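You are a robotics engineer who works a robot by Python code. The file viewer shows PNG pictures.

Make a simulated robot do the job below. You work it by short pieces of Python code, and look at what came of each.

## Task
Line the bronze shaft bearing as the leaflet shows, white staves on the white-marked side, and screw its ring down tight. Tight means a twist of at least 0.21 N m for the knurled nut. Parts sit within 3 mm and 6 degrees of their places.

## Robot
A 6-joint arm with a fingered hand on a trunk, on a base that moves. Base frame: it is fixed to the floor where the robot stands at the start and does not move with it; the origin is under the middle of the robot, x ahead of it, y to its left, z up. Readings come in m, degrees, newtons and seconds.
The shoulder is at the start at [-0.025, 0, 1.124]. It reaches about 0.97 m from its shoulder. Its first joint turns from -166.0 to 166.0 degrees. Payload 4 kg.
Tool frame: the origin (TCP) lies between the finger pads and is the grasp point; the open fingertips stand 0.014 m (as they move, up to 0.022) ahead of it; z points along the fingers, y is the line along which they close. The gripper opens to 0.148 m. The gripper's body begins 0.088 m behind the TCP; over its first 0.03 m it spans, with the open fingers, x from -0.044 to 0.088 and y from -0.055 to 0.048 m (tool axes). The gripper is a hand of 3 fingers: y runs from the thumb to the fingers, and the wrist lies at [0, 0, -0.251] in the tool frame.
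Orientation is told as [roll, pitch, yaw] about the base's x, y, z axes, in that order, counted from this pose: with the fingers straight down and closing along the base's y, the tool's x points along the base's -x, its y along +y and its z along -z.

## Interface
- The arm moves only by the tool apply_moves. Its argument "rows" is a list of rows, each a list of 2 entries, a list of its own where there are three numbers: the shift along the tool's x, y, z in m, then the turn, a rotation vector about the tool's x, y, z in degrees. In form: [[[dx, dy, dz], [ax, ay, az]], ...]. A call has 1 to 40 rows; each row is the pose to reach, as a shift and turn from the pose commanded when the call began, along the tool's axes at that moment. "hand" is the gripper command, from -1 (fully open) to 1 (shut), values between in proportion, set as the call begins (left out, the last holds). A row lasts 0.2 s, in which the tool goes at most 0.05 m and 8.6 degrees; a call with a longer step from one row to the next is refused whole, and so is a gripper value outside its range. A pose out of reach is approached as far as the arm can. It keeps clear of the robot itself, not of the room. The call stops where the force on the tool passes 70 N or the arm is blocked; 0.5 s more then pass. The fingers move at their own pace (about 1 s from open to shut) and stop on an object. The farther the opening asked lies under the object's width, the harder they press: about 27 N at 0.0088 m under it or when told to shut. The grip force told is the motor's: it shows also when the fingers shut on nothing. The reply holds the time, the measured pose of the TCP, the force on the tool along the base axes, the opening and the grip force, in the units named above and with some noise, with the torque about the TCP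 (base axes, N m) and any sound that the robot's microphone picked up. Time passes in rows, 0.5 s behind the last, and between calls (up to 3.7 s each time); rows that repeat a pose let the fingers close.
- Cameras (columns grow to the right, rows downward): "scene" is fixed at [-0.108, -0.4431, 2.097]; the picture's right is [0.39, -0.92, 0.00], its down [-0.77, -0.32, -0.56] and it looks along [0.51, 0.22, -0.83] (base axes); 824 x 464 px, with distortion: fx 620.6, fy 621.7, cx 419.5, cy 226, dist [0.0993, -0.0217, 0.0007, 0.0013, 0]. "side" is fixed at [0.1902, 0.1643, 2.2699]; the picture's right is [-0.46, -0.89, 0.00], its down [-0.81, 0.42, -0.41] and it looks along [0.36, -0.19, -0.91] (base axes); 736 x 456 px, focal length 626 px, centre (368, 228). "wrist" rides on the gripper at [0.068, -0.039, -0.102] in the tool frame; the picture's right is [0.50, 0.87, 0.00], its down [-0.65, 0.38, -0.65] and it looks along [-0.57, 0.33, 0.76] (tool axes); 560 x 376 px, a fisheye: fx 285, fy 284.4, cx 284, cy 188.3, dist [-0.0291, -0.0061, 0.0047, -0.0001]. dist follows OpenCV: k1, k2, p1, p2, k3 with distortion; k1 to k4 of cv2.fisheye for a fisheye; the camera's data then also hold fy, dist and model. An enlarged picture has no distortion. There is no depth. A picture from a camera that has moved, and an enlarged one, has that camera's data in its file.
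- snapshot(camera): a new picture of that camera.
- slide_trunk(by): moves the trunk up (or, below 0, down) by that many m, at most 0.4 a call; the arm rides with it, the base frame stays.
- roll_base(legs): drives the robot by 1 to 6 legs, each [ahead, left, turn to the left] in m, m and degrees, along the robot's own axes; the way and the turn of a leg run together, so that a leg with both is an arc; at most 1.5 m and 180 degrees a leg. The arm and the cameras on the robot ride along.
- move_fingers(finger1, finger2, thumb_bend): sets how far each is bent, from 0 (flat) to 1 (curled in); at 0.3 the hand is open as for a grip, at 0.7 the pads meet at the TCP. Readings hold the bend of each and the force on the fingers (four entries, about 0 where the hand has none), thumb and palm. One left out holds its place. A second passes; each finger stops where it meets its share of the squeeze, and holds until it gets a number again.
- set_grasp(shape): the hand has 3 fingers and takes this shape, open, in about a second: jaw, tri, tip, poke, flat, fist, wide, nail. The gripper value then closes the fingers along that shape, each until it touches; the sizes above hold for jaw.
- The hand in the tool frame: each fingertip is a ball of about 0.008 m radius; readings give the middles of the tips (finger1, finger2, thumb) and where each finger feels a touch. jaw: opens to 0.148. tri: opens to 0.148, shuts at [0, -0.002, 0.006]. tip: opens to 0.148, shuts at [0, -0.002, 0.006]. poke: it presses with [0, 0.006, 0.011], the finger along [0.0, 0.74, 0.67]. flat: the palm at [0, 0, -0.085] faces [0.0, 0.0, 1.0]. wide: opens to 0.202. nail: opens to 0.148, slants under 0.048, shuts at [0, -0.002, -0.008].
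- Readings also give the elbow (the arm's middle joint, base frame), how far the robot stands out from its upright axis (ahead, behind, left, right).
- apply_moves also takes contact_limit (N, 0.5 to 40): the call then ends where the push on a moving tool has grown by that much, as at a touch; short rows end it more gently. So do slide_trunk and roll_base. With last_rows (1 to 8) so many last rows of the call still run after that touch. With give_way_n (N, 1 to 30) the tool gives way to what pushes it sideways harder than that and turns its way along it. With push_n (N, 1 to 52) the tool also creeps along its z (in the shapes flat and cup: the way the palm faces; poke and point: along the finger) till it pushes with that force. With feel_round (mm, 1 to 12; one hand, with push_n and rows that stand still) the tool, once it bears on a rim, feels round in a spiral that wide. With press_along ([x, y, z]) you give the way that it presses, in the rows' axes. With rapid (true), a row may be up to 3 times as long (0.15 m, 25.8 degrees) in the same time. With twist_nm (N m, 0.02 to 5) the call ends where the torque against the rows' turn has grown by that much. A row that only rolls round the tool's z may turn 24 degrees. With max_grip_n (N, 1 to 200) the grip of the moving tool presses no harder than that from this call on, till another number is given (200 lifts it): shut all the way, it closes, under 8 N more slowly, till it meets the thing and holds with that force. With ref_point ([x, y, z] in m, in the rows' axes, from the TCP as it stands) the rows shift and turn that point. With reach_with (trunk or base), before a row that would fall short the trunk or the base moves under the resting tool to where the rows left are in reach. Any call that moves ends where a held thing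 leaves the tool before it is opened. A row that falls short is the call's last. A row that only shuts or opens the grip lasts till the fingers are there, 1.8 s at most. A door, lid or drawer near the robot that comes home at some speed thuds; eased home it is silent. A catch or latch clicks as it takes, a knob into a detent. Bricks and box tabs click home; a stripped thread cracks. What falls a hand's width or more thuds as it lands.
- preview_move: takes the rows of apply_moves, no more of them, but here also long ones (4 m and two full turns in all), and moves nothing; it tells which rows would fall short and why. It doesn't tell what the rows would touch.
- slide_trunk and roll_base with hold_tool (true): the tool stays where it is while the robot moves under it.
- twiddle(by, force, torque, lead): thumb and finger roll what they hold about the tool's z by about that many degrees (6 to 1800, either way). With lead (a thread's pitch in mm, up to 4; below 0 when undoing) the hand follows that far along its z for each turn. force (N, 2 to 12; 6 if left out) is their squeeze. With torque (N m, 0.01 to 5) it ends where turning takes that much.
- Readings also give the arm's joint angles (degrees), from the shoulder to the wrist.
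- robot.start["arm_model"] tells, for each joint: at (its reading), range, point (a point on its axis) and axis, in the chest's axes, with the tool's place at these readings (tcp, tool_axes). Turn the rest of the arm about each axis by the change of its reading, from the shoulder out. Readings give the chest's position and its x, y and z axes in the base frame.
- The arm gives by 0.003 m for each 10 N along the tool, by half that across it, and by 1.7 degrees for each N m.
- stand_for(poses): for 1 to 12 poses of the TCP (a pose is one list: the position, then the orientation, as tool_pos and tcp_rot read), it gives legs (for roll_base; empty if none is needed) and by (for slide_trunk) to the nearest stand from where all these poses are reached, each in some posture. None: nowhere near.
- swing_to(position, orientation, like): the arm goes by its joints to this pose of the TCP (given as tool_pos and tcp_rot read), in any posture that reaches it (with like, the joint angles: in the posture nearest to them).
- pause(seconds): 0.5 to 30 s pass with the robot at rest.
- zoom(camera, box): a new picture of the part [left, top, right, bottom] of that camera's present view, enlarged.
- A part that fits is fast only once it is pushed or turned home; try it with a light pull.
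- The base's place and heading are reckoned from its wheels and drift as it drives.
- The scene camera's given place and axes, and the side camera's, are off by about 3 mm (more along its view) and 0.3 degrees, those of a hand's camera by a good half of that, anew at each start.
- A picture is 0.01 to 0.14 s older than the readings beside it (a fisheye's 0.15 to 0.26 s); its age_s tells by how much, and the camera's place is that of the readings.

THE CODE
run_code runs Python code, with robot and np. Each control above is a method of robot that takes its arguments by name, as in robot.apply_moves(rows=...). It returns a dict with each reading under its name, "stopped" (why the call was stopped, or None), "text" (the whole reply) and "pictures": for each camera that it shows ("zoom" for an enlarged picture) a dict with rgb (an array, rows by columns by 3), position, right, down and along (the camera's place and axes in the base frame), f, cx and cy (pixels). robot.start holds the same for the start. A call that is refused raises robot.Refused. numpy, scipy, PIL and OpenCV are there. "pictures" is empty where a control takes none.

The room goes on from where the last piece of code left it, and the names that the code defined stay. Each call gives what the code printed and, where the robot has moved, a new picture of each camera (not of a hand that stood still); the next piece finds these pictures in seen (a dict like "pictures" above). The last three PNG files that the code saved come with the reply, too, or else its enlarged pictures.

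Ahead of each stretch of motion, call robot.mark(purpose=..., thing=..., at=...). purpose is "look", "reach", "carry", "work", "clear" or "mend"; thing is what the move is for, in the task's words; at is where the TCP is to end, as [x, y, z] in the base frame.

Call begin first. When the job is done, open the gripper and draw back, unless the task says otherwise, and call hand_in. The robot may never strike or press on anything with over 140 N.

Request:
begin()

```text
The code runs in /workdir/runs/start0.
time_s: 0.0
tool_pos: [0.1546, -0.3925, 1.1286]
tcp_rot: [0.0, 0.1, 0.0]
wrist_force: [0.7, 0.0, 0.0]
ft_torque: [0.0, 0.02, -0.02]
opening: 0.1478
grasp_force: 0.1
shape: jaw
bend: [0.3, 0.3, 0.3]
finger forces: [0.0, 0.0, 0.0, 0.0, 0.0, 0.0]
fingertips: [[0.0716, 0.0402, 0.0057], [-0.0713, 0.0416, 0.0062], [-0.0001, -0.0817, 0.0065]]
joint angles: [69.8, 6.9, 0.0, 104.5, 7.9, 66.2, -162.8]
elbow: [0.0538, -0.0785, 1.4825]
trunk travel left (down, up): [-0.274, 0.043]
robot x, y, heading: [-0.0012, -0.0016, 0.1]
stands out: [0.26, 0.279, 0.35, 0.483]
chest position: [-0.0554, 0.0001, 1.129]
chest axes: [[0.9911, 0.0, -0.1335], [0.0, 1.0, 0.0], [0.1335, 0.0, 0.9911]]
at 0 s; pictures: scene, wrist, side
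```

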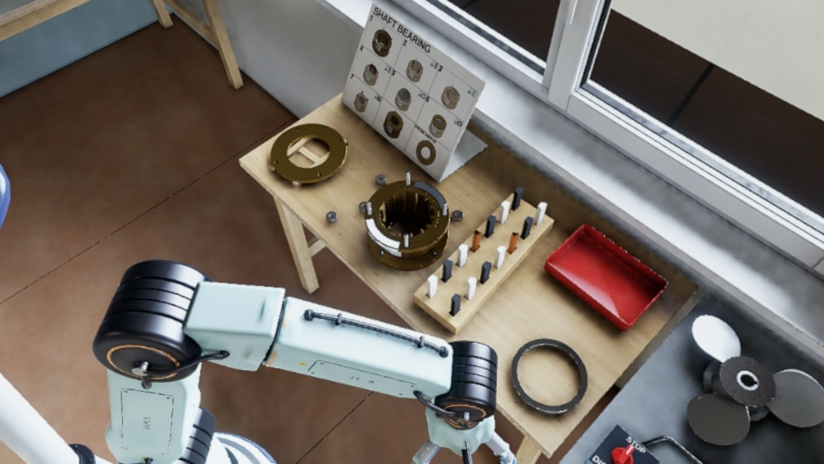

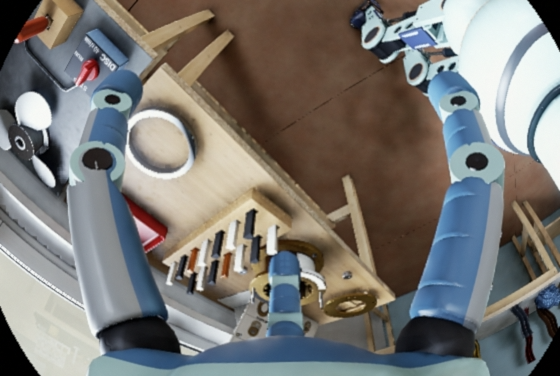

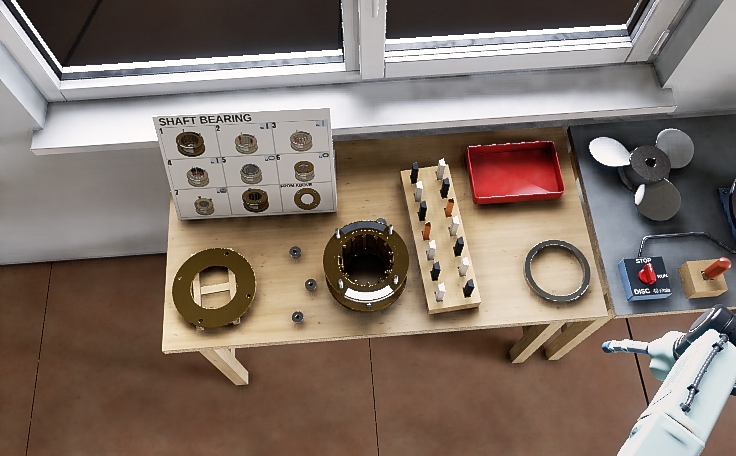

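```python
from PIL import Image
import json
print(robot.start.keys())
print(robot.start['arm_model'])
for k,v in robot.start['pictures'].items():
    print(k,{a:b for a,b in v.items() if a!='rgb'})
def sv(r,name):
    p=r['pictures']['zoom']; Image.fromarray(p['rgb']).save(name); print(name,p['rgb'].shape,{a:b for a,b in p.items() if a!='rgb'}); return p
z1=sv(robot.zoom(camera='side',box=[148,100,344,225]),'z1.png')
z2=sv(robot.zoom(camera='scene',box=[335,0,495,185]),'z2.png')
z3=sv(robot.zoom(camera='side',box=[280,150,500,330]),'z3.png')
```

```text
dict_keys(['stopped', 'text', 'time_s', 'tool_pos', 'tcp_rot', 'wrist_force', 'ft_torque', 'opening', 'grasp_force', 'shape', 'bend', 'finger forces', 'fingertips', 'joint angles', 'elbow', 'trunk travel left (down, up)', 'robot x, y, heading', 'stands out', 'chest position', 'chest axes', 'pictures', 'arm_model'])
{'at': [69.78, 6.9, 0.0, 104.47, 7.92, 66.15, -162.85], 'range': [[-164.0, 164.0], [-84.0, 118.0], [0.0, 0.0], [2.0, 147.0], [-164.0, 164.0], [-115.0, 115.0], [-172.0, 172.0]], 'point': [[0.03, 0.0, -0.1675], [0.03, 0.0, 0.0], [0.0347, -0.0127, 0.1115], [0.0586, -0.0776, 0.3671], [0.099, -0.1872, 0.3622], [0.1746, -0.3926, 0.2766], [0.184, -0.3926, 0.2073]], 'axis': [[0.0, 0.0, -1.0], [0.9384, 0.3456, 0.0], [0.0, 0.0, 0.0], [0.9384, 0.3456, 0.0], [0.3219, -0.8739, -0.3643], [0.9468, 0.2952, 0.1283], [0.1343, 0.0, -0.9909]], 'slides': [False, False, False, False, False, False, False], 'tcp': [0.2083, -0.3926, 0.0282], 'tool_axes': [[-0.9909, -0.0003, -0.1343], [-0.0003, 1.0, -0.0001], [0.1343, 0.0, -0.9909]]}
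scene {'position': array([-0.108 , -0.4431,  2.097 ]), 'right': array([ 0.3878, -0.9217,  0.    ]), 'down': array([-0.7668, -0.3226, -0.555 ]), 'along': array([ 0.5115,  0.2152, -0.8319]), 'f': 620.6, 'cx': 419.5, 'cy': 226.0, 'fy': 621.7, 'dist': array([ 0.0993, -0.0217,  0.0007,  0.0013,  0.    ]), 'model': 'radial', 'age_s': 0.025}
wrist {'position': array([ 0.089 , -0.4312,  1.2307]), 'right': array([-0.5002,  0.866 , -0.0011]), 'down': array([0.6545, 0.3788, 0.6544]), 'along': array([ 0.567 ,  0.3267, -0.7562]), 'f': 285.0, 'cx': 284.0, 'cy': 188.3, 'fy': 284.4, 'dist': array([-0.0291, -0.0061,  0.0047, -0.0001]), 'model': 'fisheye', 'age_s': 0.246}
side {'position': array([0.1902, 0.1643, 2.2699]), 'right': array([-0.4573, -0.8893,  0.    ]), 'down': array([-0.813 ,  0.4181, -0.4052]), 'along': array([ 0.3604, -0.1853, -0.9142]), 'f': 626.4, 'cx': 368.0, 'cy': 228.0, 'age_s': 0.024}
z1.png (456, 736, 3) {'position': array([0.1902, 0.1643, 2.2699]), 'right': array([-0.4573, -0.8893,  0.    ]), 'down': array([-0.813 ,  0.4181, -0.4052]), 'along': array([ 0.3604, -0.1853, -0.9142]), 'f': 2285.2, 'cx': 813.1, 'cy': 466.9, 'age_s': 0.024}
z2.png (460, 824, 3) {'position': array([-0.108 , -0.4431,  2.097 ]), 'right': array([ 0.3878, -0.9217,  0.    ]), 'down': array([-0.7668, -0.3226, -0.555 ]), 'along': array([ 0.5115,  0.2152, -0.8319]), 'f': 1567.0, 'cx': 423.3, 'cy': 563.0, 'age_s': 0.025}
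z3.png (456, 736, 3) {'position': array([0.1902, 0.1643, 2.2699]), 'right': array([-0.4573, -0.8893,  0.    ]), 'down': array([-0.813 ,  0.4181, -0.4052]), 'along': array([ 0.3604, -0.1853, -0.9142]), 'f': 1586.9, 'cx': 312.3, 'cy': 197.6, 'age_s': 0.024}
at 0 s; pictures: z1.png, z2.png, z3.png
```

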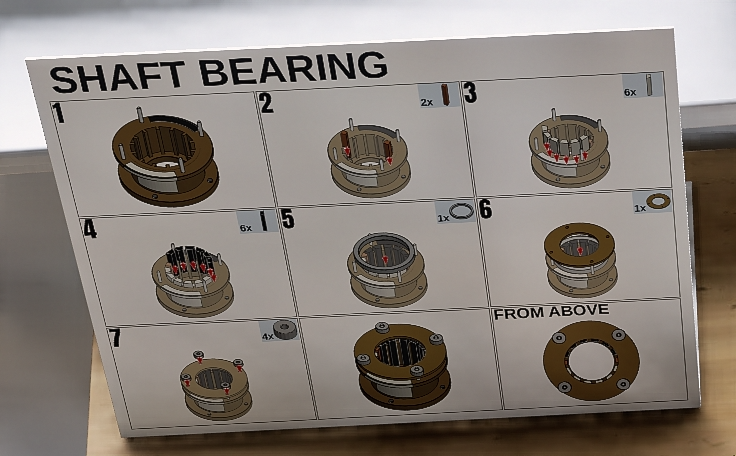

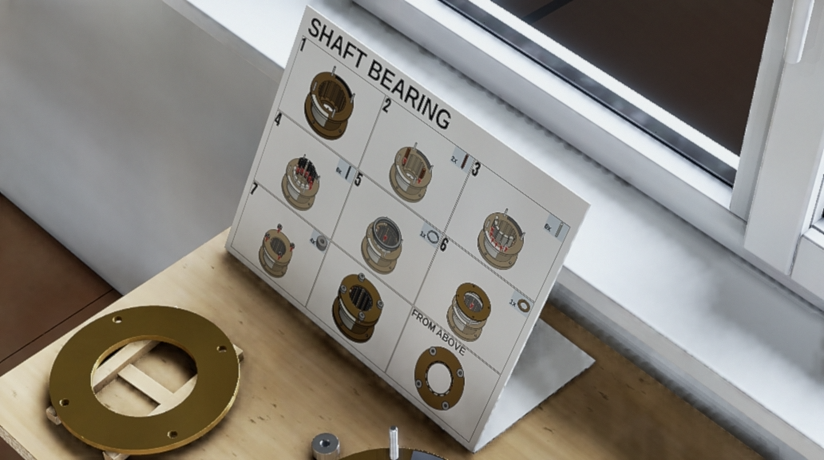

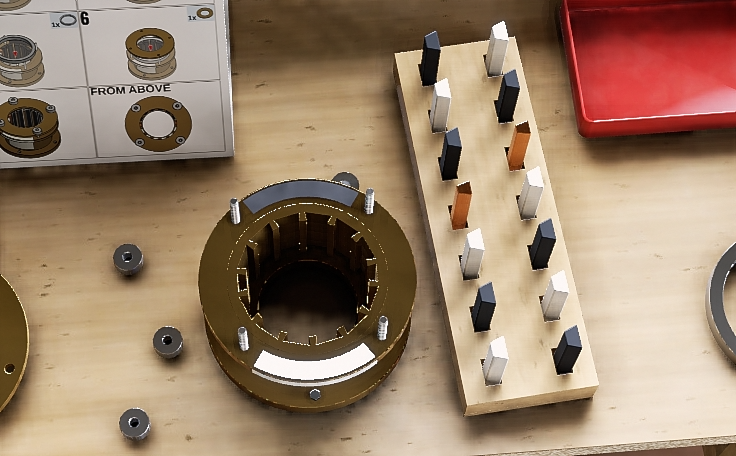

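```python
z1=sv(robot.zoom(camera='side',box=[215,116,335,165]),'z1.png')
z2=sv(robot.zoom(camera='side',box=[165,148,285,190]),'z2.png')
z3=sv(robot.zoom(camera='side',box=[215,172,335,220]),'z3.png')
```

```text
z1.png (456, 736, 3) {'position': array([0.1902, 0.1643, 2.2699]), 'right': array([-0.4573, -0.8893,  0.    ]), 'down': array([-0.813 ,  0.4181, -0.4052]), 'along': array([ 0.3604, -0.1853, -0.9142]), 'f': 3842.1, 'cx': 938.4, 'cy': 764.7, 'age_s': 0.024}
z2.png (456, 736, 3) {'position': array([0.1902, 0.1643, 2.2699]), 'right': array([-0.4573, -0.8893,  0.    ]), 'down': array([-0.813 ,  0.4181, -0.4052]), 'along': array([ 0.3604, -0.1853, -0.9142]), 'f': 3842.1, 'cx': 1245.1, 'cy': 589.9, 'age_s': 0.024}
z3.png (456, 736, 3) {'position': array([0.1902, 0.1643, 2.2699]), 'right': array([-0.4573, -0.8893,  0.    ]), 'down': array([-0.813 ,  0.4181, -0.4052]), 'along': array([ 0.3604, -0.1853, -0.9142]), 'f': 3842.1, 'cx': 938.4, 'cy': 424.3, 'age_s': 0.024}
at 0 s; pictures: z1.png, z2.png, z3.png
```

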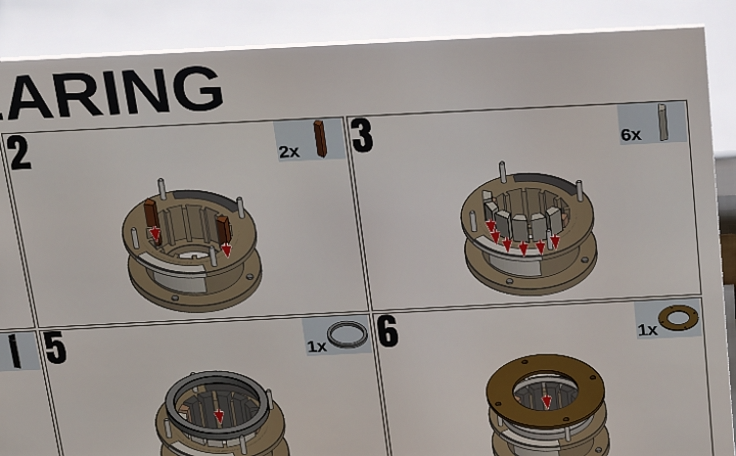

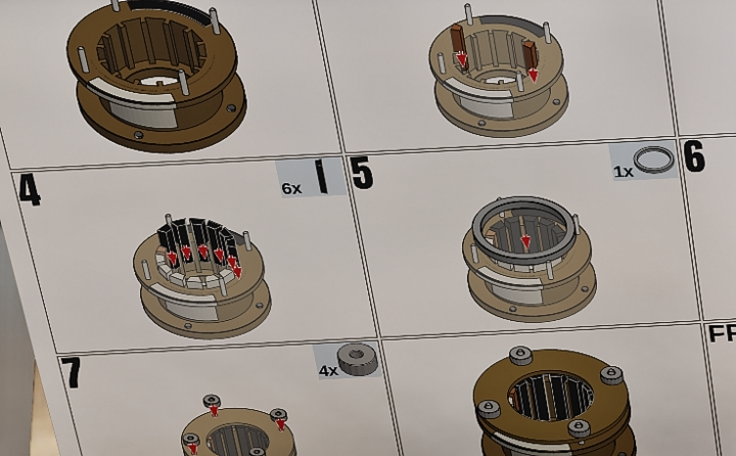

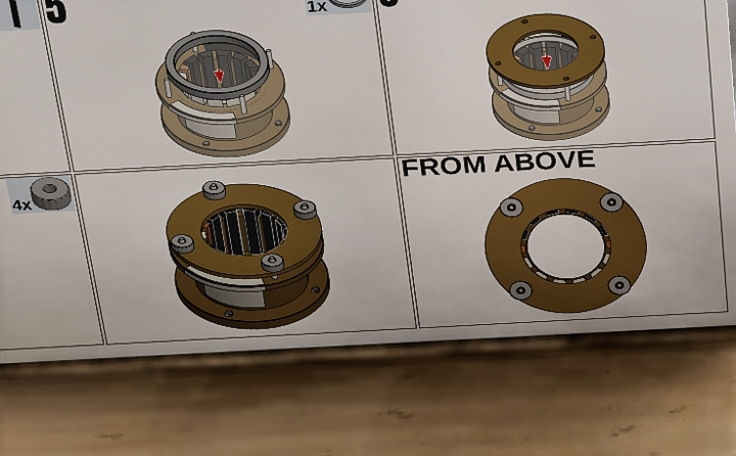

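```python
z1=sv(robot.zoom(camera='side',box=[305,215,428,305]),'z1.png')
z2=sv(robot.zoom(camera='scene',box=[345,170,482,260]),'z2.png')
z3=sv(robot.zoom(camera='side',box=[385,232,508,312]),'z3.png')
```

```text
z1.png (456, 736, 3) {'position': array([0.1902, 0.1643, 2.2699]), 'right': array([-0.4573, -0.8893,  0.    ]), 'down': array([-0.813 ,  0.4181, -0.4052]), 'along': array([ 0.3604, -0.1853, -0.9142]), 'f': 3173.9, 'cx': 375.6, 'cy': 65.9, 'age_s': 0.024}
z2.png (460, 824, 3) {'position': array([-0.108 , -0.4431,  2.097 ]), 'right': array([ 0.3878, -0.9217,  0.    ]), 'down': array([-0.7668, -0.3226, -0.555 ]), 'along': array([ 0.5115,  0.2152, -0.8319]), 'f': 3178.1, 'cx': 442.6, 'cy': 286.1, 'age_s': 0.025}
z3.png (456, 736, 3) {'position': array([0.1902, 0.1643, 2.2699]), 'right': array([-0.4573, -0.8893,  0.    ]), 'down': array([-0.813 ,  0.4181, -0.4052]), 'along': array([ 0.3604, -0.1853, -0.9142]), 'f': 3570.6, 'cx': -79.4, 'cy': -22.8, 'age_s': 0.024}
at 0 s; pictures: z1.png, z2.png, z3.png
```

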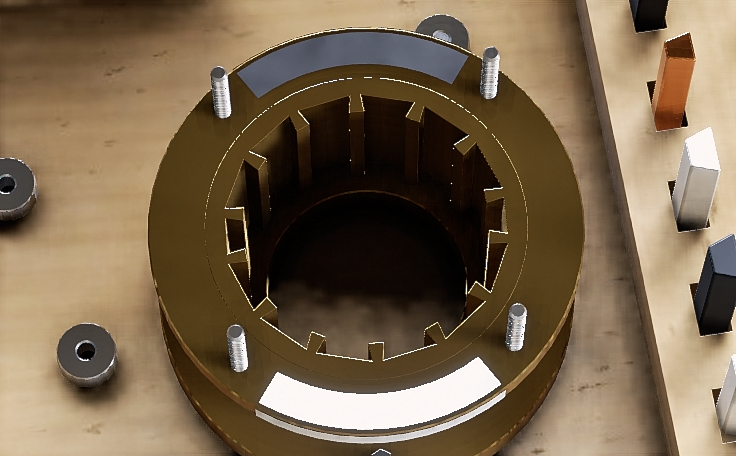

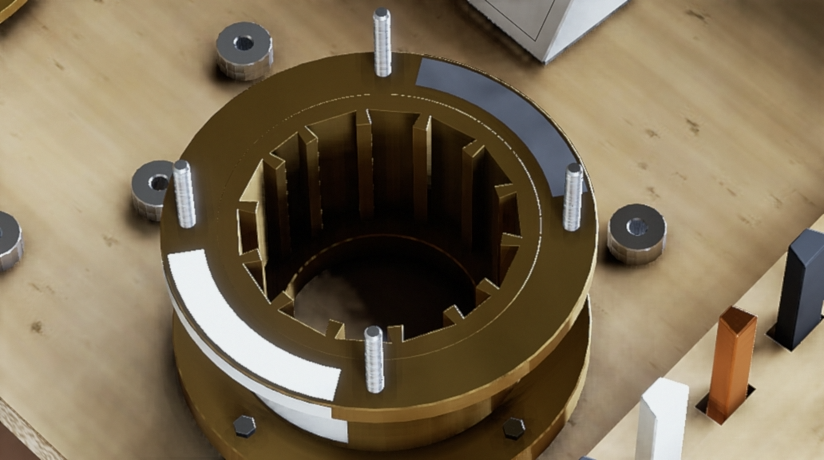

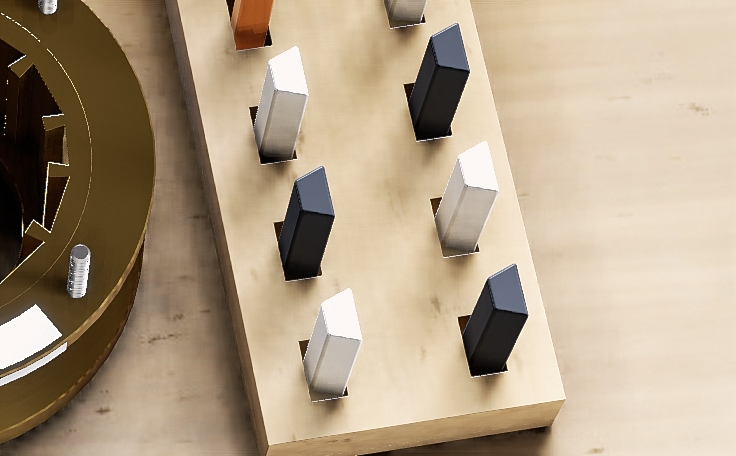

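```python
import cv2
from scipy.spatial.transform import Rotation as Rot
from scipy.optimize import least_squares
def camR(p):
    R=np.array([p['right'],p['down'],p['along']],float)
    u,s,vt=np.linalg.svd(R); return u@vt
def proj(p,P):
    P=np.atleast_2d(np.array(P,float)); c=(P-p['position'])@camR(p).T
    x=c[:,0]/c[:,2]; y=c[:,1]/c[:,2]
    m=p.get('model'); fy=p.get('fy',p['f'])
    if m=='radial':
        k1,k2,p1,p2,k3=p['dist']; r2=x*x+y*y; d=1+k1*r2+k2*r2**2+k3*r2**3
        x,y=x*d+2*p1*x*y+p2*(r2+2*x*x), y*d+p1*(r2+2*y*y)+2*p2*x*y
    elif m=='fisheye':
        r=np.hypot(c[:,0],c[:,1]); th=np.arctan2(r,c[:,2]); k=p['dist']
        td=th*(1+k[0]*th**2+k[1]*th**4+k[2]*th**6+k[3]*th**8)
        x=c[:,0]/np.maximum(r,1e-12)*td; y=c[:,1]/np.maximum(r,1e-12)*td
    return np.c_[p['f']*x+p['cx'],fy*y+p['cy']]
def ray(p,uv):
    fy=p.get('fy',p['f']); m=p.get('model')
    x=(uv[0]-p['cx'])/p['f']; y=(uv[1]-p['cy'])/fy
    if m=='radial':
        x,y=cv2.undistortPoints(np.array([[[x,y]]],float),np.eye(3),np.array(p['dist'],float))[0,0]
        d=np.array([x,y,1])
    elif m=='fisheye':
        td=np.hypot(x,y); th=td; k=p['dist']
        for _ in range(20): th=td/(1+k[0]*th**2+k[1]*th**4+k[2]*th**6+k[3]*th**8)
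        d=np.array([x/td*np.sin(th),y/td*np.sin(th),np.cos(th)])
    else: d=np.array([x,y,1])
    d=camR(p).T@d; return d/np.linalg.norm(d)
def onz(p,uv,z):
    d=ray(p,uv); return p['position']+d*(z-p['position'][2])/d[2]
def tri(*obs):
    A=np.zeros((3,3)); b=np.zeros(3)
    for p,uv in obs:
        d=ray(p,uv); M=np.eye(3)-np.outer(d,d); A+=M; b+=M@p['position']
    X=np.linalg.solve(A,b)
    e=[np.linalg.norm(np.cross(X-p['position'],ray(p,uv))) for p,uv in obs]
    return X,np.round(np.array(e)*1000,2)
np.set_printoptions(precision=4,suppress=True,linewidth=160)
H_side,H_scene=z1,z2
for a,b in [((218,72),(181,165)),((490,52),(573,168)),((517,309),(373,331)),((235,330),(181,165)),((218,72),(382,13))]:
    print(a,b,tri((H_side,a),(H_scene,b)))
def Z(cam,box,name=None):
    p=robot.zoom(camera=cam,box=[int(round(b)) for b in box])['pictures']['zoom']
    if name: Image.fromarray(p['rgb']).save(name)
    return p
R_side1=Z('side',[375,153,498,229],'z1.png')
R_sc1=Z('scene',[410,235,548,320],'z2.png')
R_sc2=Z('scene',[440,180,578,262],'z3.png')
R_side2=z3
```

```text
(218, 72) (181, 165) (array([ 0.6889, -0.0176,  0.9305]), array([58.73, 58.73]))
(490, 52) (573, 168) (array([ 0.7109, -0.1642,  0.9021]), array([0.12, 0.12]))
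(517, 309) (373, 331) (array([ 0.592 , -0.1147,  0.9027]), array([0.07, 0.07]))
(235, 330) (181, 165) (array([0.6418, 0.004 , 0.9023]), array([0.02, 0.02]))
(218, 72) (382, 13) (array([ 0.7611, -0.0457,  0.9011]), array([0.17, 0.17]))
at 0 s; pictures: z1.png, z2.png, z3.png
```

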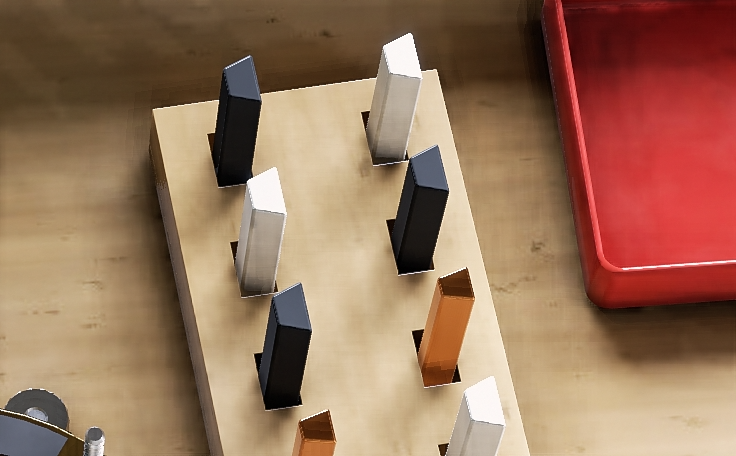

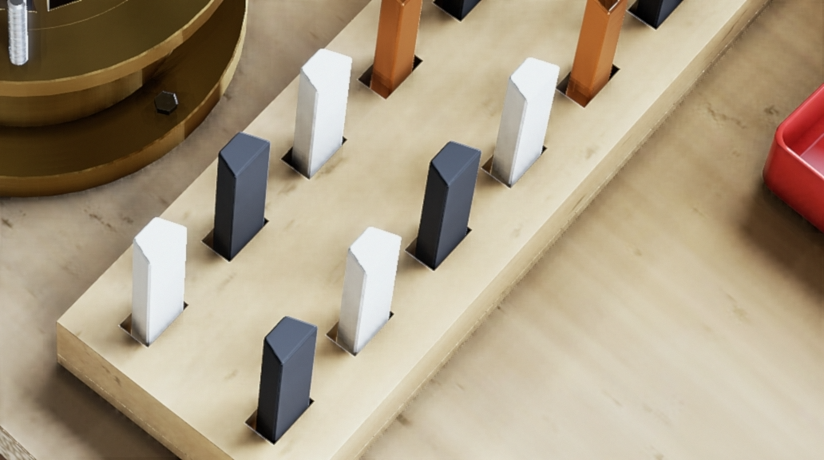

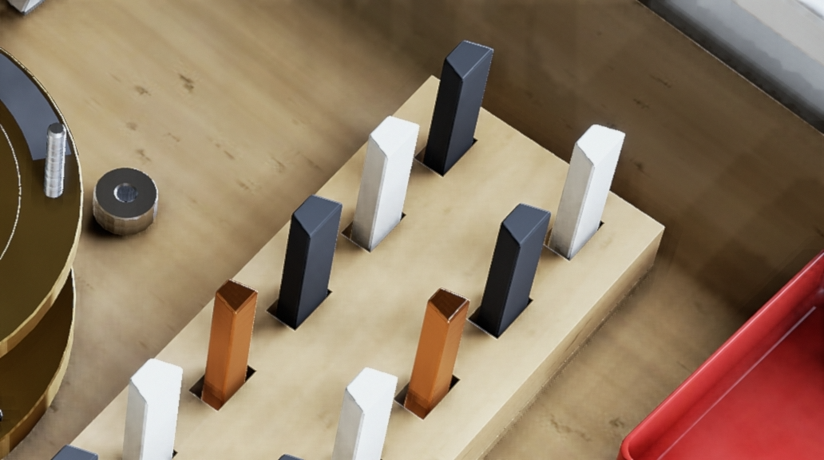

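```python
def crop(p,box,s,name=None,gain=1,gam=1):
    im=p['rgb'][box[1]:box[3],box[0]:box[2]]
    im=cv2.resize(im,None,fx=s,fy=s,interpolation=cv2.INTER_CUBIC)
    im=(np.clip((im/255.*gain),0,1)**gam*255).astype(np.uint8)
    if name: Image.fromarray(im).save(name)
    return im
def rect(p,c,z,half,res=0.0002,gam=1,ang=0):
    # top-down: image right = -y, image up = +x (rotated by ang)
    n=int(2*half/res); g=(np.arange(n)-(n-1)/2)*res
    U,V=np.meshgrid(g,g); a=np.radians(ang)
    dx=-V; dy=-U
    X=c[0]+dx*np.cos(a)-dy*np.sin(a); Y=c[1]+dx*np.sin(a)+dy*np.cos(a)
    uv=proj(p,np.c_[X.ravel(),Y.ravel(),np.full(X.size,z)]).astype(np.float32)
    im=cv2.remap(p['rgb'],uv[:,0].reshape(n,n),uv[:,1].reshape(n,n),cv2.INTER_CUBIC)
    return ((im/255.)**gam*255).astype(np.uint8)
# stud bases
print('stud bases')
for a,b in [((488,93),(571,227)),((515,346),(375,387)),((238,366),(187,223)),((223,114),(383,72))]:
    print(tri((H_side,a),(H_scene,b)))
print('white mark corners')
for a,b in [((481,357),(340,370)),((501,383),(334,401)),((276,373),(202,249)),((259,401),(168,254))]:
    print(tri((H_side,a),(H_scene,b)))
print('rack corner',tri((R_side1,(153,109)),(R_sc2,(431,75))),tri((R_side1,(437,69)),(R_sc2,(665,228))))
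print('nut', tri((H_side,(86,350)),(H_scene,(159,181))), tri((H_side,(6,183)),(H_scene,(244,43))))
a=crop(R_side2,(230,30,350,180),5); b=crop(R_sc1,(260,35,380,185),5)
Image.fromarray(np.hstack([a,b])).save('z1.png')
a=crop(R_side1,(385,250,505,400),5,gam=.7); b=crop(R_sc2,(375,275,495,425),5,gam=.7)
Image.fromarray(np.hstack([a,b])).save('z2.png')
a=crop(R_side2,(380,10,500,160),5,gam=.6); b=crop(R_sc1,(385,130,505,280),5,gam=.6)
Image.fromarray(np.hstack([a,b])).save('z3.png')
```

```text
stud bases
(array([ 0.7106, -0.1647,  0.8545]), array([0.27, 0.27]))
(array([ 0.5903, -0.115 ,  0.857 ]), array([0.79, 0.79]))
(array([0.6414, 0.0047, 0.8547]), array([0.58, 0.58]))
(array([ 0.7597, -0.0455,  0.8555]), array([0.89, 0.89]))
white mark corners
(array([ 0.5915, -0.0974,  0.8597]), array([0.22, 0.22]))
(array([ 0.5772, -0.1005,  0.8558]), array([0.33, 0.33]))
(array([ 0.6293, -0.0092,  0.8572]), array([0.42, 0.42]))
(array([0.6203, 0.0041, 0.8578]), array([0.23, 0.23]))
rack corner (array([ 0.8803, -0.2889,  0.7949]), array([0.16, 0.16])) (array([ 0.8404, -0.413 ,  0.7934]), array([0.07, 0.07]))
nut (array([0.7096, 0.0589, 0.772 ]), array([0.44, 0.44])) (array([0.8098, 0.0571, 0.7697]), array([0.15, 0.15]))
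at 0 s; pictures: z1.png, z2.png, z3.png
```

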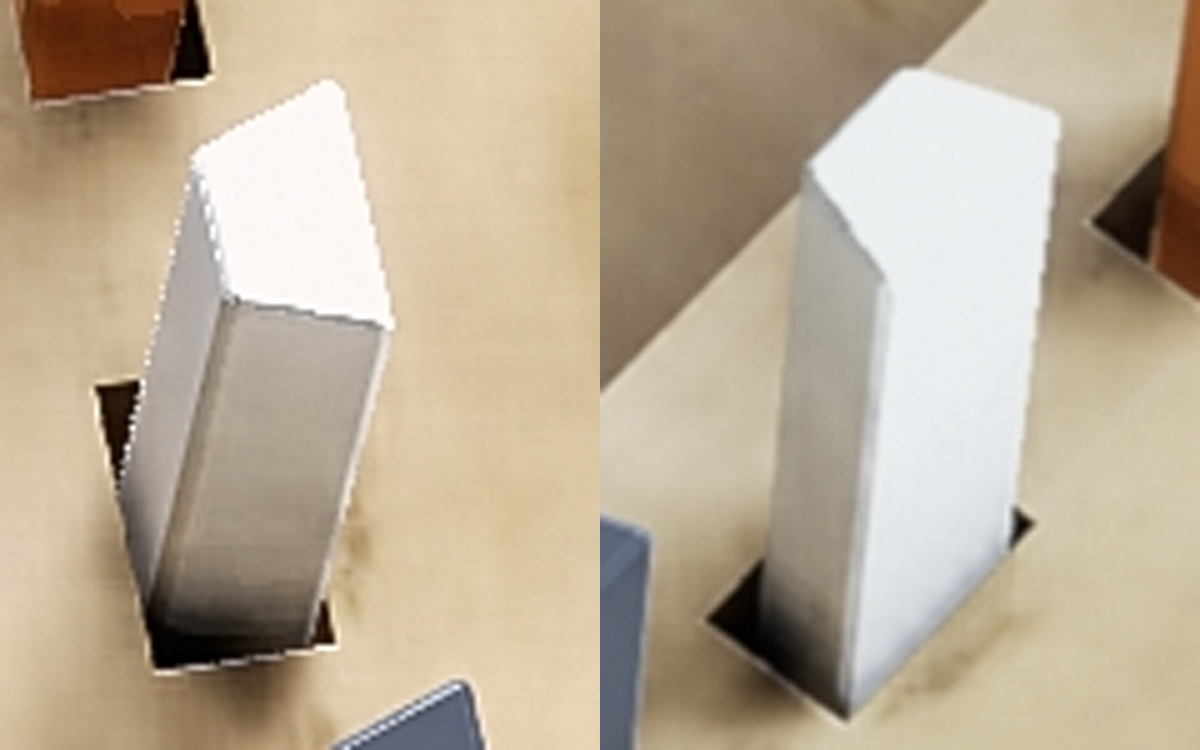

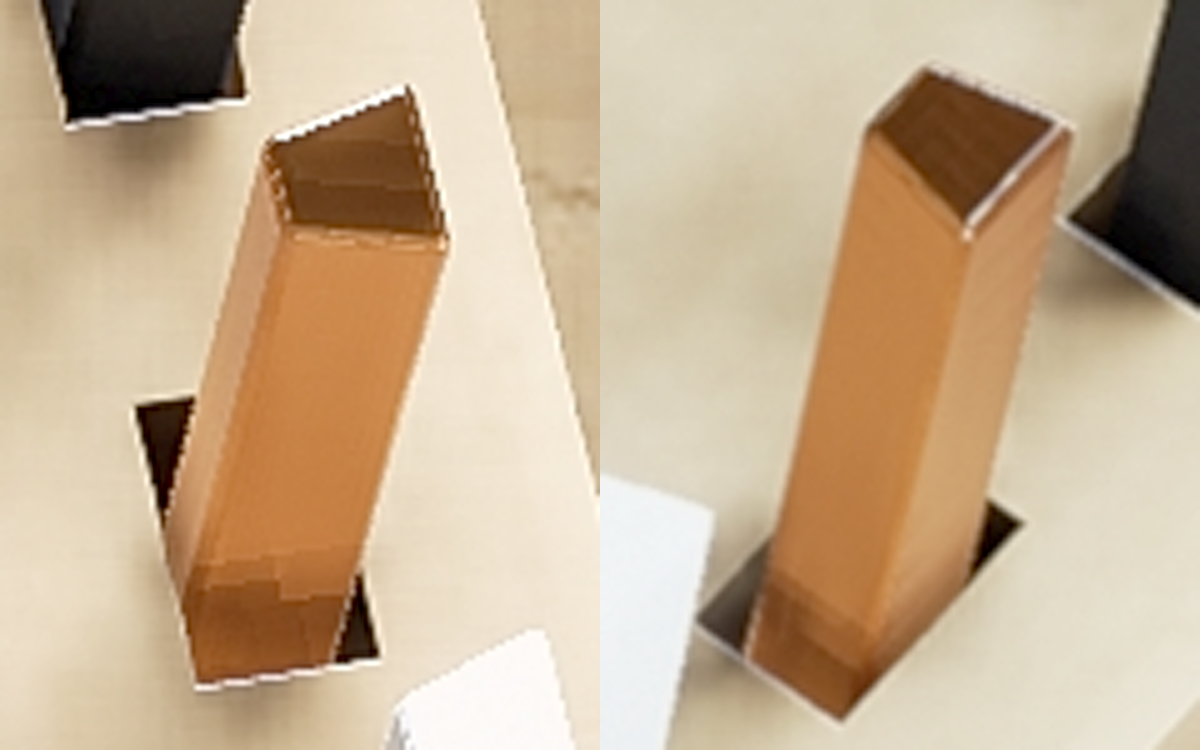

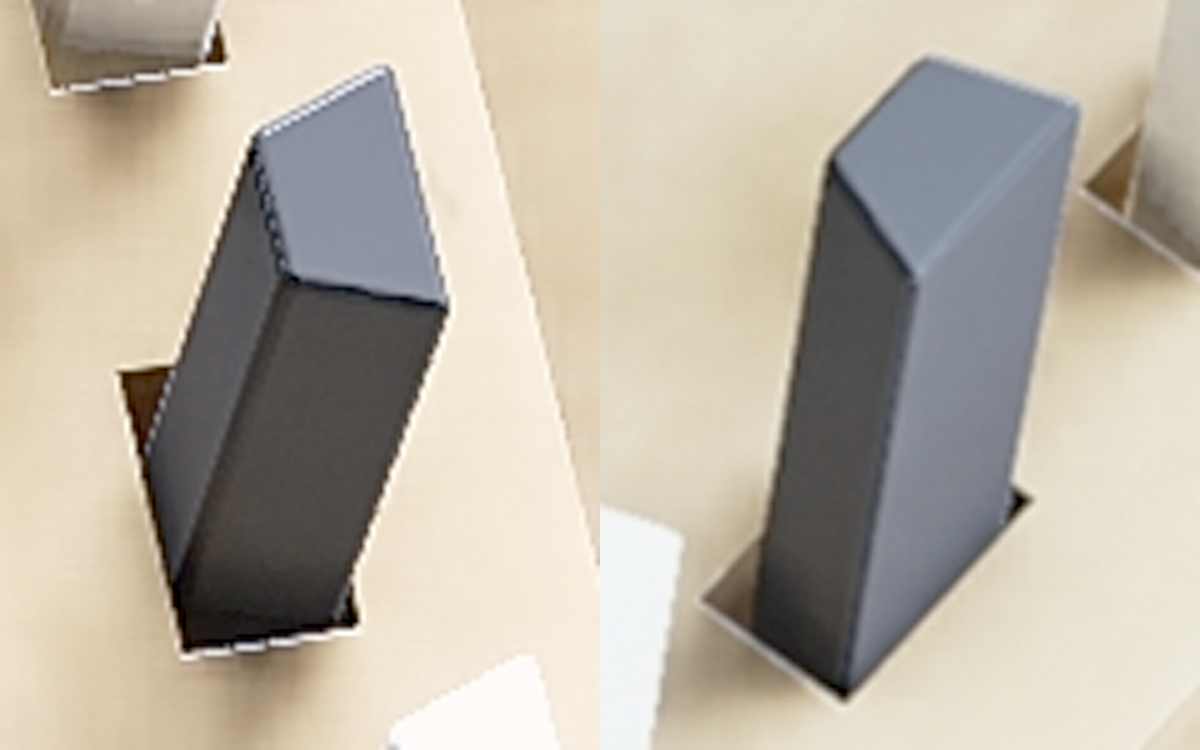

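```python
def cp(o,uv,s=5): return (o[0]+uv[0]/s,o[1]+uv[1]/s)
def sh(uv): return (uv[0]-600,uv[1])
def corners(pa,oa,la,pb,ob,lb):
    out=[]
    for a,b in zip(la,lb):
        X,e=tri((pa,cp(oa,a)),(pb,cp(ob,sh(b)))); out.append(X); print(X,e)
    out=np.array(out)
    print('edges',[round(1000*np.linalg.norm((out[i]-out[(i+1)%len(out)])[:2]),1) for i in range(len(out))])
    return out
print('black'); cb=corners(R_side2,(380,10),[(256,135),(390,62),(449,307),(286,280)],R_sc1,(385,130),[(925,55),(1083,103),(915,285),(828,160)])
print('black pocket'); corners(R_side2,(380,10),[(360,628),(183,657)],R_sc1,(385,130),[(846,702),(699,602)])
print('white'); cw=corners(R_side2,(230,30),[(191,155),(337,75),(394,328),(229,300)],R_sc1,(260,35),[(905,65),(1063,112),(888,285),(804,165)])
print('white pocket'); corners(R_side2,(230,30),[(337,645),(155,672)],R_sc1,(260,35),[(848,722),(703,622)])
print('key'); ck=corners(R_side1,(385,250),[(264,142),(410,84),(449,242),(285,232)],R_sc2,(375,275),[(927,62),(1075,127),(968,238),(866,130)])
print('key pocket'); corners(R_side1,(385,250),[(382,660),(196,690)],R_sc2,(375,275),[(840,723),(694,625)])
C0=np.array([0.6763,-0.0801])
a=rect(H_side,C0,0.857,0.075,0.00015,gam=.7); b=rect(H_scene,C0,0.857,0.075,0.00015,gam=.7)
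Image.fromarray(a).save('z1.png');Image.fromarray(b).save('z2.png')
```

```text
black
[ 0.6197 -0.302   0.8646] [0.24 0.24]
[ 0.6205 -0.3158  0.8643] [0.35 0.35]
[ 0.5986 -0.3086  0.8641] [0.19 0.19]
[ 0.6073 -0.2977  0.8638] [0.3 0.3]
edges [np.float64(13.8), np.float64(23.0), np.float64(13.9), np.float64(13.1)]
black pocket
[ 0.5961 -0.3093  0.7948] [0.51 0.51]
[ 0.601  -0.2941  0.7941] [0.38 0.38]
edges [np.float64(16.0), np.float64(16.0)]
white
[ 0.6424 -0.2349  0.8636] [0.46 0.46]
[ 0.6428 -0.2494  0.8645] [0.36 0.36]
[ 0.62   -0.2418  0.8656] [0.36 0.36]
[ 0.6288 -0.2308  0.865 ] [0.37 0.37]
edges [np.float64(14.4), np.float64(24.0), np.float64(14.1), np.float64(14.2)]
white pocket
[ 0.6179 -0.2429  0.7947] [0.53 0.53]
[ 0.623  -0.2274  0.7942] [0.31 0.31]
edges [np.float64(16.4), np.float64(16.4)]
key
[ 0.7226 -0.3354  0.8639] [0.41 0.41]
[ 0.7217 -0.349   0.8635] [0.2 0.2]
[ 0.7072 -0.3442  0.8642] [0.18 0.18]
[ 0.7146 -0.3328  0.8633] [0.26 0.26]
edges [np.float64(13.6), np.float64(15.3), np.float64(13.6), np.float64(8.4)]
key pocket
[ 0.7006 -0.3438  0.7948] [0.4 0.4]
[ 0.7063 -0.3287  0.7929] [0.5 0.5]
edges [np.float64(16.1), np.float64(16.1)]
at 0 s; pictures: z1.png, z2.png
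```

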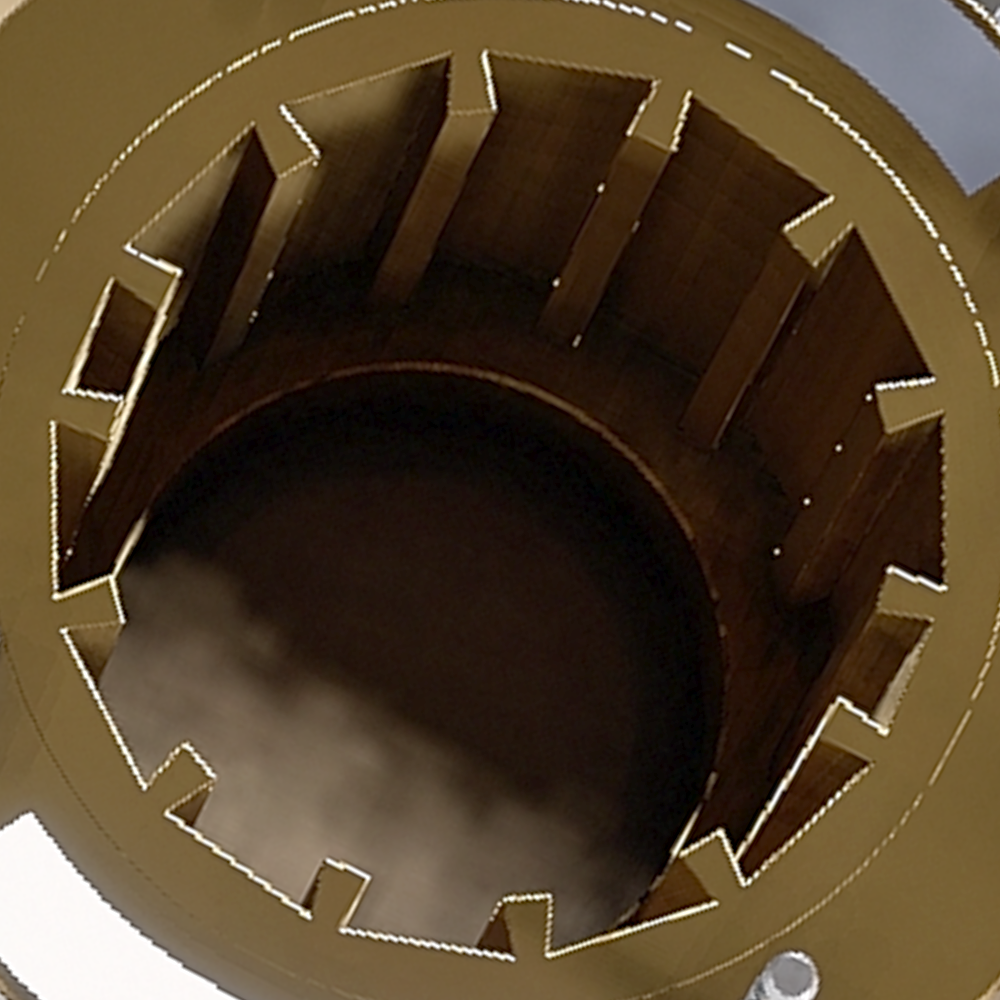

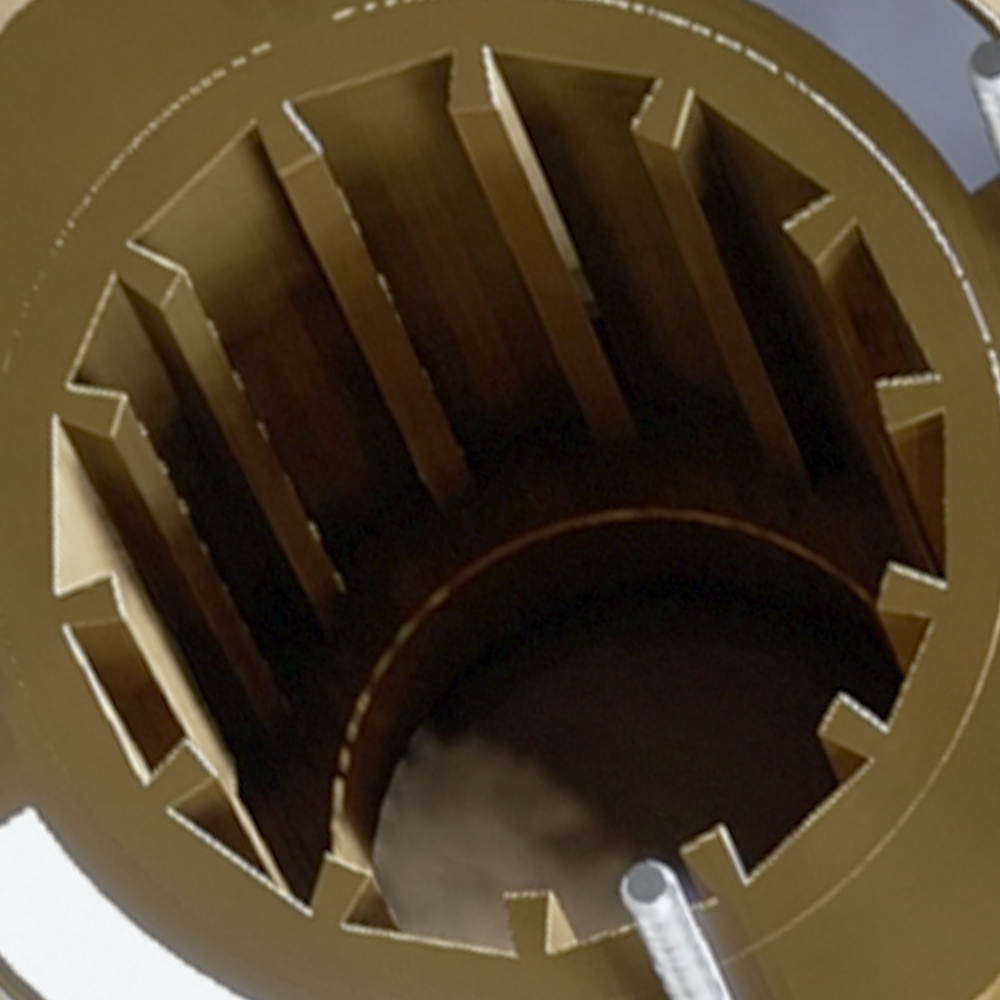

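```python
G_side=Z('side',[496,232,619,308],'z1.png')
G_sc=Z('scene',[480,335,622,418],'z2.png')
B_side=Z('side',[150,243,290,335],'z3.png')
B_sc=Z('scene',[245,115,385,193])
N_side=Z('side',[240,243,363,328])
N_sc=Z('scene',[310,160,448,237])
```

```text
at 0 s; pictures: z1.png, z2.png, z3.png
```

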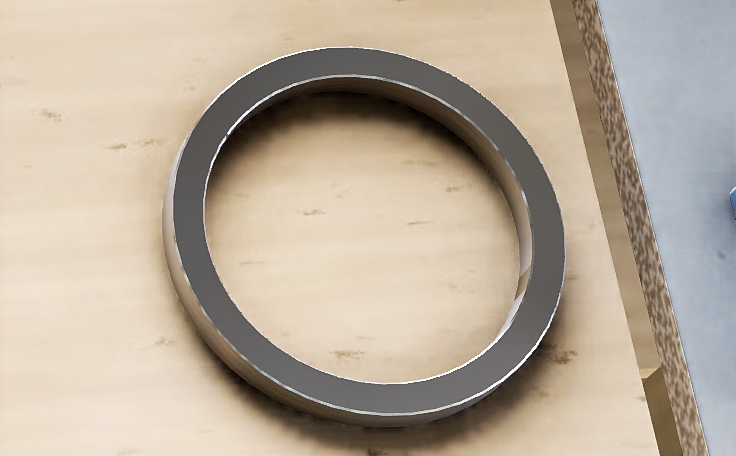

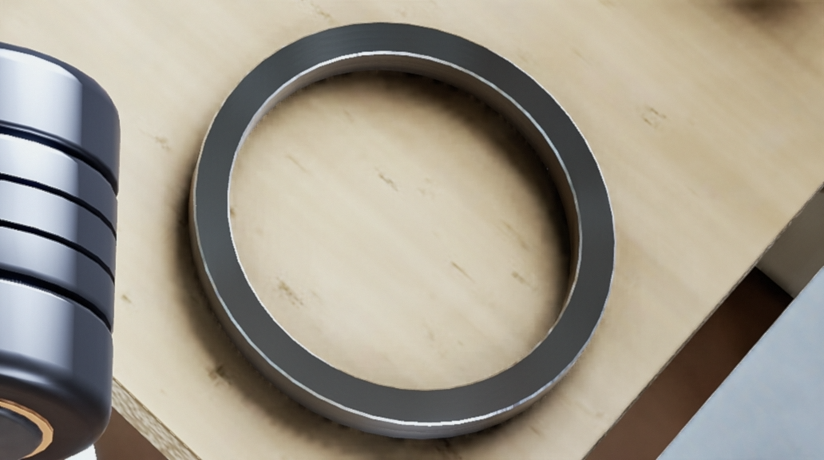

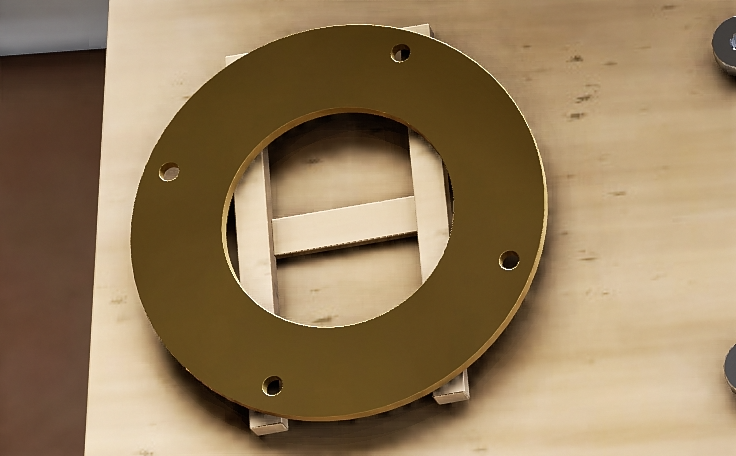

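```python
for p,n in [(B_sc,'z1.png'),(N_side,'z2.png'),(N_sc,'z3.png')]: Image.fromarray(p['rgb']).save(n)
```

```text
at 0 s; pictures: z1.png, z2.png, z3.png
```

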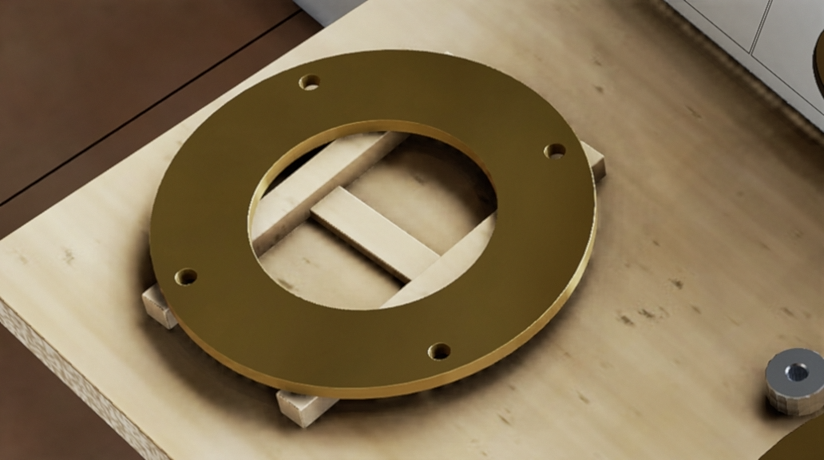

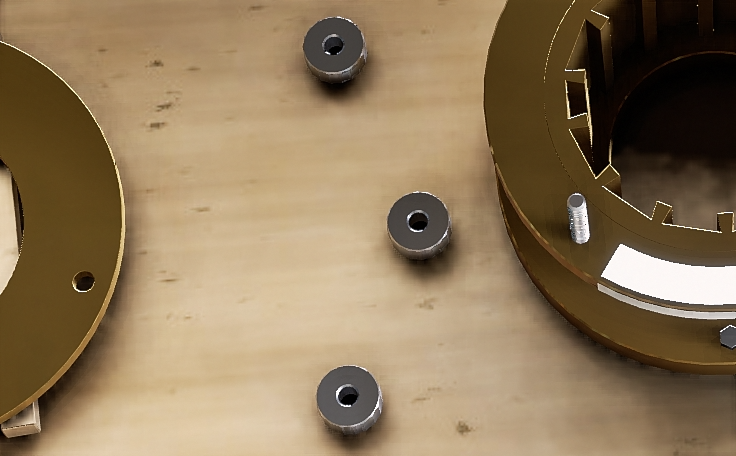

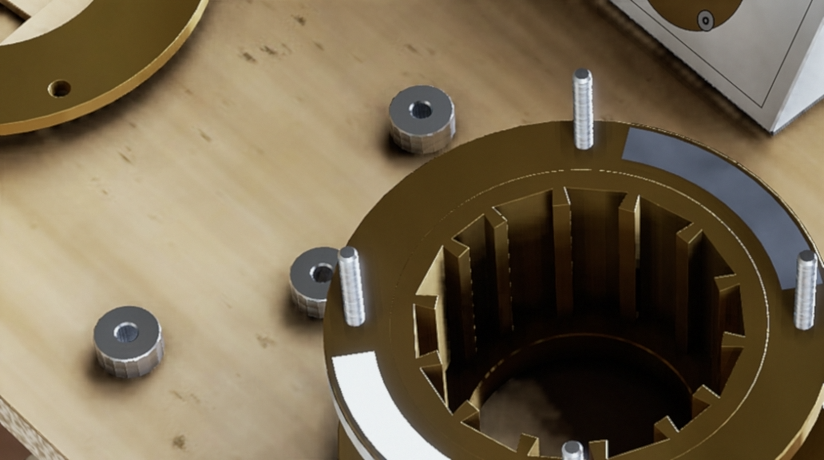

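```python
def circ(P):
    P=np.array(P)[:,:2]; A=np.c_[2*P,np.ones(len(P))]; s=np.linalg.lstsq(A,(P**2).sum(1),rcond=None)[0]
    r=np.sqrt(s[2]+s[0]**2+s[1]**2); return s[:2],r,np.abs(np.linalg.norm(P-s[:2],axis=1)-r).max()
print('bronze holes')
BH=[]
for a,b in [((400.5,53),(554.5,151)),((509.5,260),(439.5,351.5)),((272.5,385.5),(186,276.5)),((169,171.5),(309.5,82))]:
    X,e=tri((B_side,a),(B_sc,b)); BH.append(X); print(X,e)
BH=np.array(BH); print(circ(BH)); zb=BH[:,2].mean()
print('bronze outer',circ([onz(B_side,u,zb) for u in [(131,240),(355,25),(544,195),(310,416)]]), 'inner',circ([onz(B_side,u,zb) for u in [(222,228),(350,107),(454,208),(325,327)]]))
print('hole dia',np.linalg.norm(onz(B_side,(499,260),zb)-onz(B_side,(520,260),zb)))
print('nuts'); NUT=[]
for a,b in [((333,44),(421.5,108)),((418,220),(322,272)),((347.5,395),(126,331))]:
    X,e=tri((N_side,a),(N_sc,b)); NUT.append(X); print(X,e)
X,e=tri((H_side,(442,38)),(H_scene,(637,226))); NUT.append(X); print(X,e)
print('nut dia',np.linalg.norm(onz(N_side,(317,396),.771)-onz(N_side,(379,396),.771)),'hole',np.linalg.norm(onz(N_side,(336,396),.771)-onz(N_side,(359,396),.771)))
print('stud dia',np.linalg.norm(onz(N_side,(567,205),.9)-onz(N_side,(586,205),.9)))
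for z in [.765,.77,.775,.78]:
    print(z,'grey outer',circ([onz(G_side,u,z) for u in [(173,205),(345,47),(565,250),(390,414)]]),circ([onz(G_sc,u,z) for u in [(195,195),(385,23),(615,250),(420,424)]]))
print('grey inner',circ([onz(G_side,u,.772) for u in [(204,207),(350,76),(534,245),(388,383)]]))
print('table spots',tri((B_side,(577,58)),(B_sc,(677,283))),tri((N_side,(462,427)),(N_sc,(179,441))),tri((G_side,(345,354)),(G_sc,(289,292))))
S0=robot.start['pictures']
print('table corners',[onz(S0['side'],u,.755) for u in [(162,352),(608,315),(567,126)]],[onz(S0['scene'],u,.755) for u in [(239,160),(549,457)]])
print('legs',[onz(S0['side'],u,0) for u in [(242,384),(518,362),(553,360)]])
print('flange',circ([onz(H_side,u,.857) for u in [(148,225),(365,28),(584,225)]]),'line',circ([onz(H_side,u,.857) for u in [(205,225),(365,77),(527,225)]]))
print('leaflet',tri((S0['side'],(152,117)),(S0['scene'],(374,2))),tri((S0['side'],(330,109)),(S0['scene'],(485,82))),tri((S0['side'],(336,211)),(S0['scene'],(440,181))))
```

```text
bronze holes
[0.8804 0.2164 0.7777] [0.4 0.4]
[0.7514 0.2097 0.7781] [0.43 0.43]
[0.7451 0.3388 0.7781] [0.42 0.42]
[0.8741 0.3453 0.7775] [0.41 0.41]
(array([0.8127, 0.2776]), np.float64(0.09133324294708113), np.float64(0.00010694787277865103))
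bronze outer (array([0.8124, 0.2777]), np.float64(0.10366412850945071), np.float64(4.669800184246842e-05)) inner (array([0.8124, 0.2777]), np.float64(0.05828724716324698), np.float64(2.5516559641870773e-05))
hole dia 0.010535618267564556
nuts
[0.8096 0.0573 0.7707] [0.57 0.57]
[0.7099 0.059  0.7712] [0.22 0.22]
[0.648  0.1236 0.7717] [0.37 0.37]
[ 0.7789 -0.1771  0.772 ] [0.1 0.1]
nut dia 0.028459621622991843 hole 0.010557601625333628
stud dia 0.008164396317882348
0.765 grey outer (array([ 0.4584, -0.5177]), np.float64(0.08304864041839814), np.float64(7.652382741721309e-05)) (array([ 0.461 , -0.5141]), np.float64(0.08315347424492177), np.float64(7.8501598188771e-05))
0.77 grey outer (array([ 0.4575, -0.5154]), np.float64(0.08277271297996949), np.float64(7.626957853920646e-05)) (array([ 0.4589, -0.5139]), np.float64(0.08284133657884103), np.float64(7.820692252387407e-05))
0.775 grey outer (array([ 0.4567, -0.5132]), np.float64(0.08249678554154069), np.float64(7.6015329661408e-05)) (array([ 0.4568, -0.5136]), np.float64(0.08252919891275645), np.float64(7.791224685439746e-05))
0.78 grey outer (array([ 0.4558, -0.5109]), np.float64(0.0822208581031087), np.float64(7.576108078007071e-05)) (array([ 0.4546, -0.5133]), np.float64(0.08221706124666764), np.float64(7.76175711813265e-05))
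grey inner (array([ 0.4571, -0.5145]), np.float64(0.06937635427525837), np.float64(0.00016167519300254451))
table spots (array([0.8448, 0.1362, 0.7574]), array([0.2, 0.2])) (array([0.6146, 0.0826, 0.7563]), array([0.19, 0.19])) (array([ 0.4173, -0.4811,  0.7552]), array([0.3, 0.3]))
table corners [array([0.7231, 0.4536, 0.755 ]), array([ 0.303 , -0.5662,  0.755 ]), array([ 0.8108, -0.7928,  0.755 ])] [array([0.7256, 0.4509, 0.755 ]), array([ 0.2956, -0.5615,  0.755 ])]
legs [array([0.749 , 0.3828, 0.    ]), array([ 0.3647, -0.5361,  0.    ]), array([ 0.3128, -0.6528,  0.    ])]
flange (array([ 0.6749, -0.0798]), np.float64(0.10384620361850376), np.float64(1.4988010832439613e-15)) line (array([ 0.6758, -0.0802]), np.float64(0.07669285089939817), np.float64(6.938893903907228e-16))
leaflet (array([1.1778, 0.2336, 1.0165]), array([2.15, 2.15])) (array([ 0.9971, -0.1495,  1.0273]), array([1.58, 1.58])) (array([ 0.8718, -0.0901,  0.7565]), array([1.73, 1.73]))
at 0 s; pictures: none, as the robot has not moved
```

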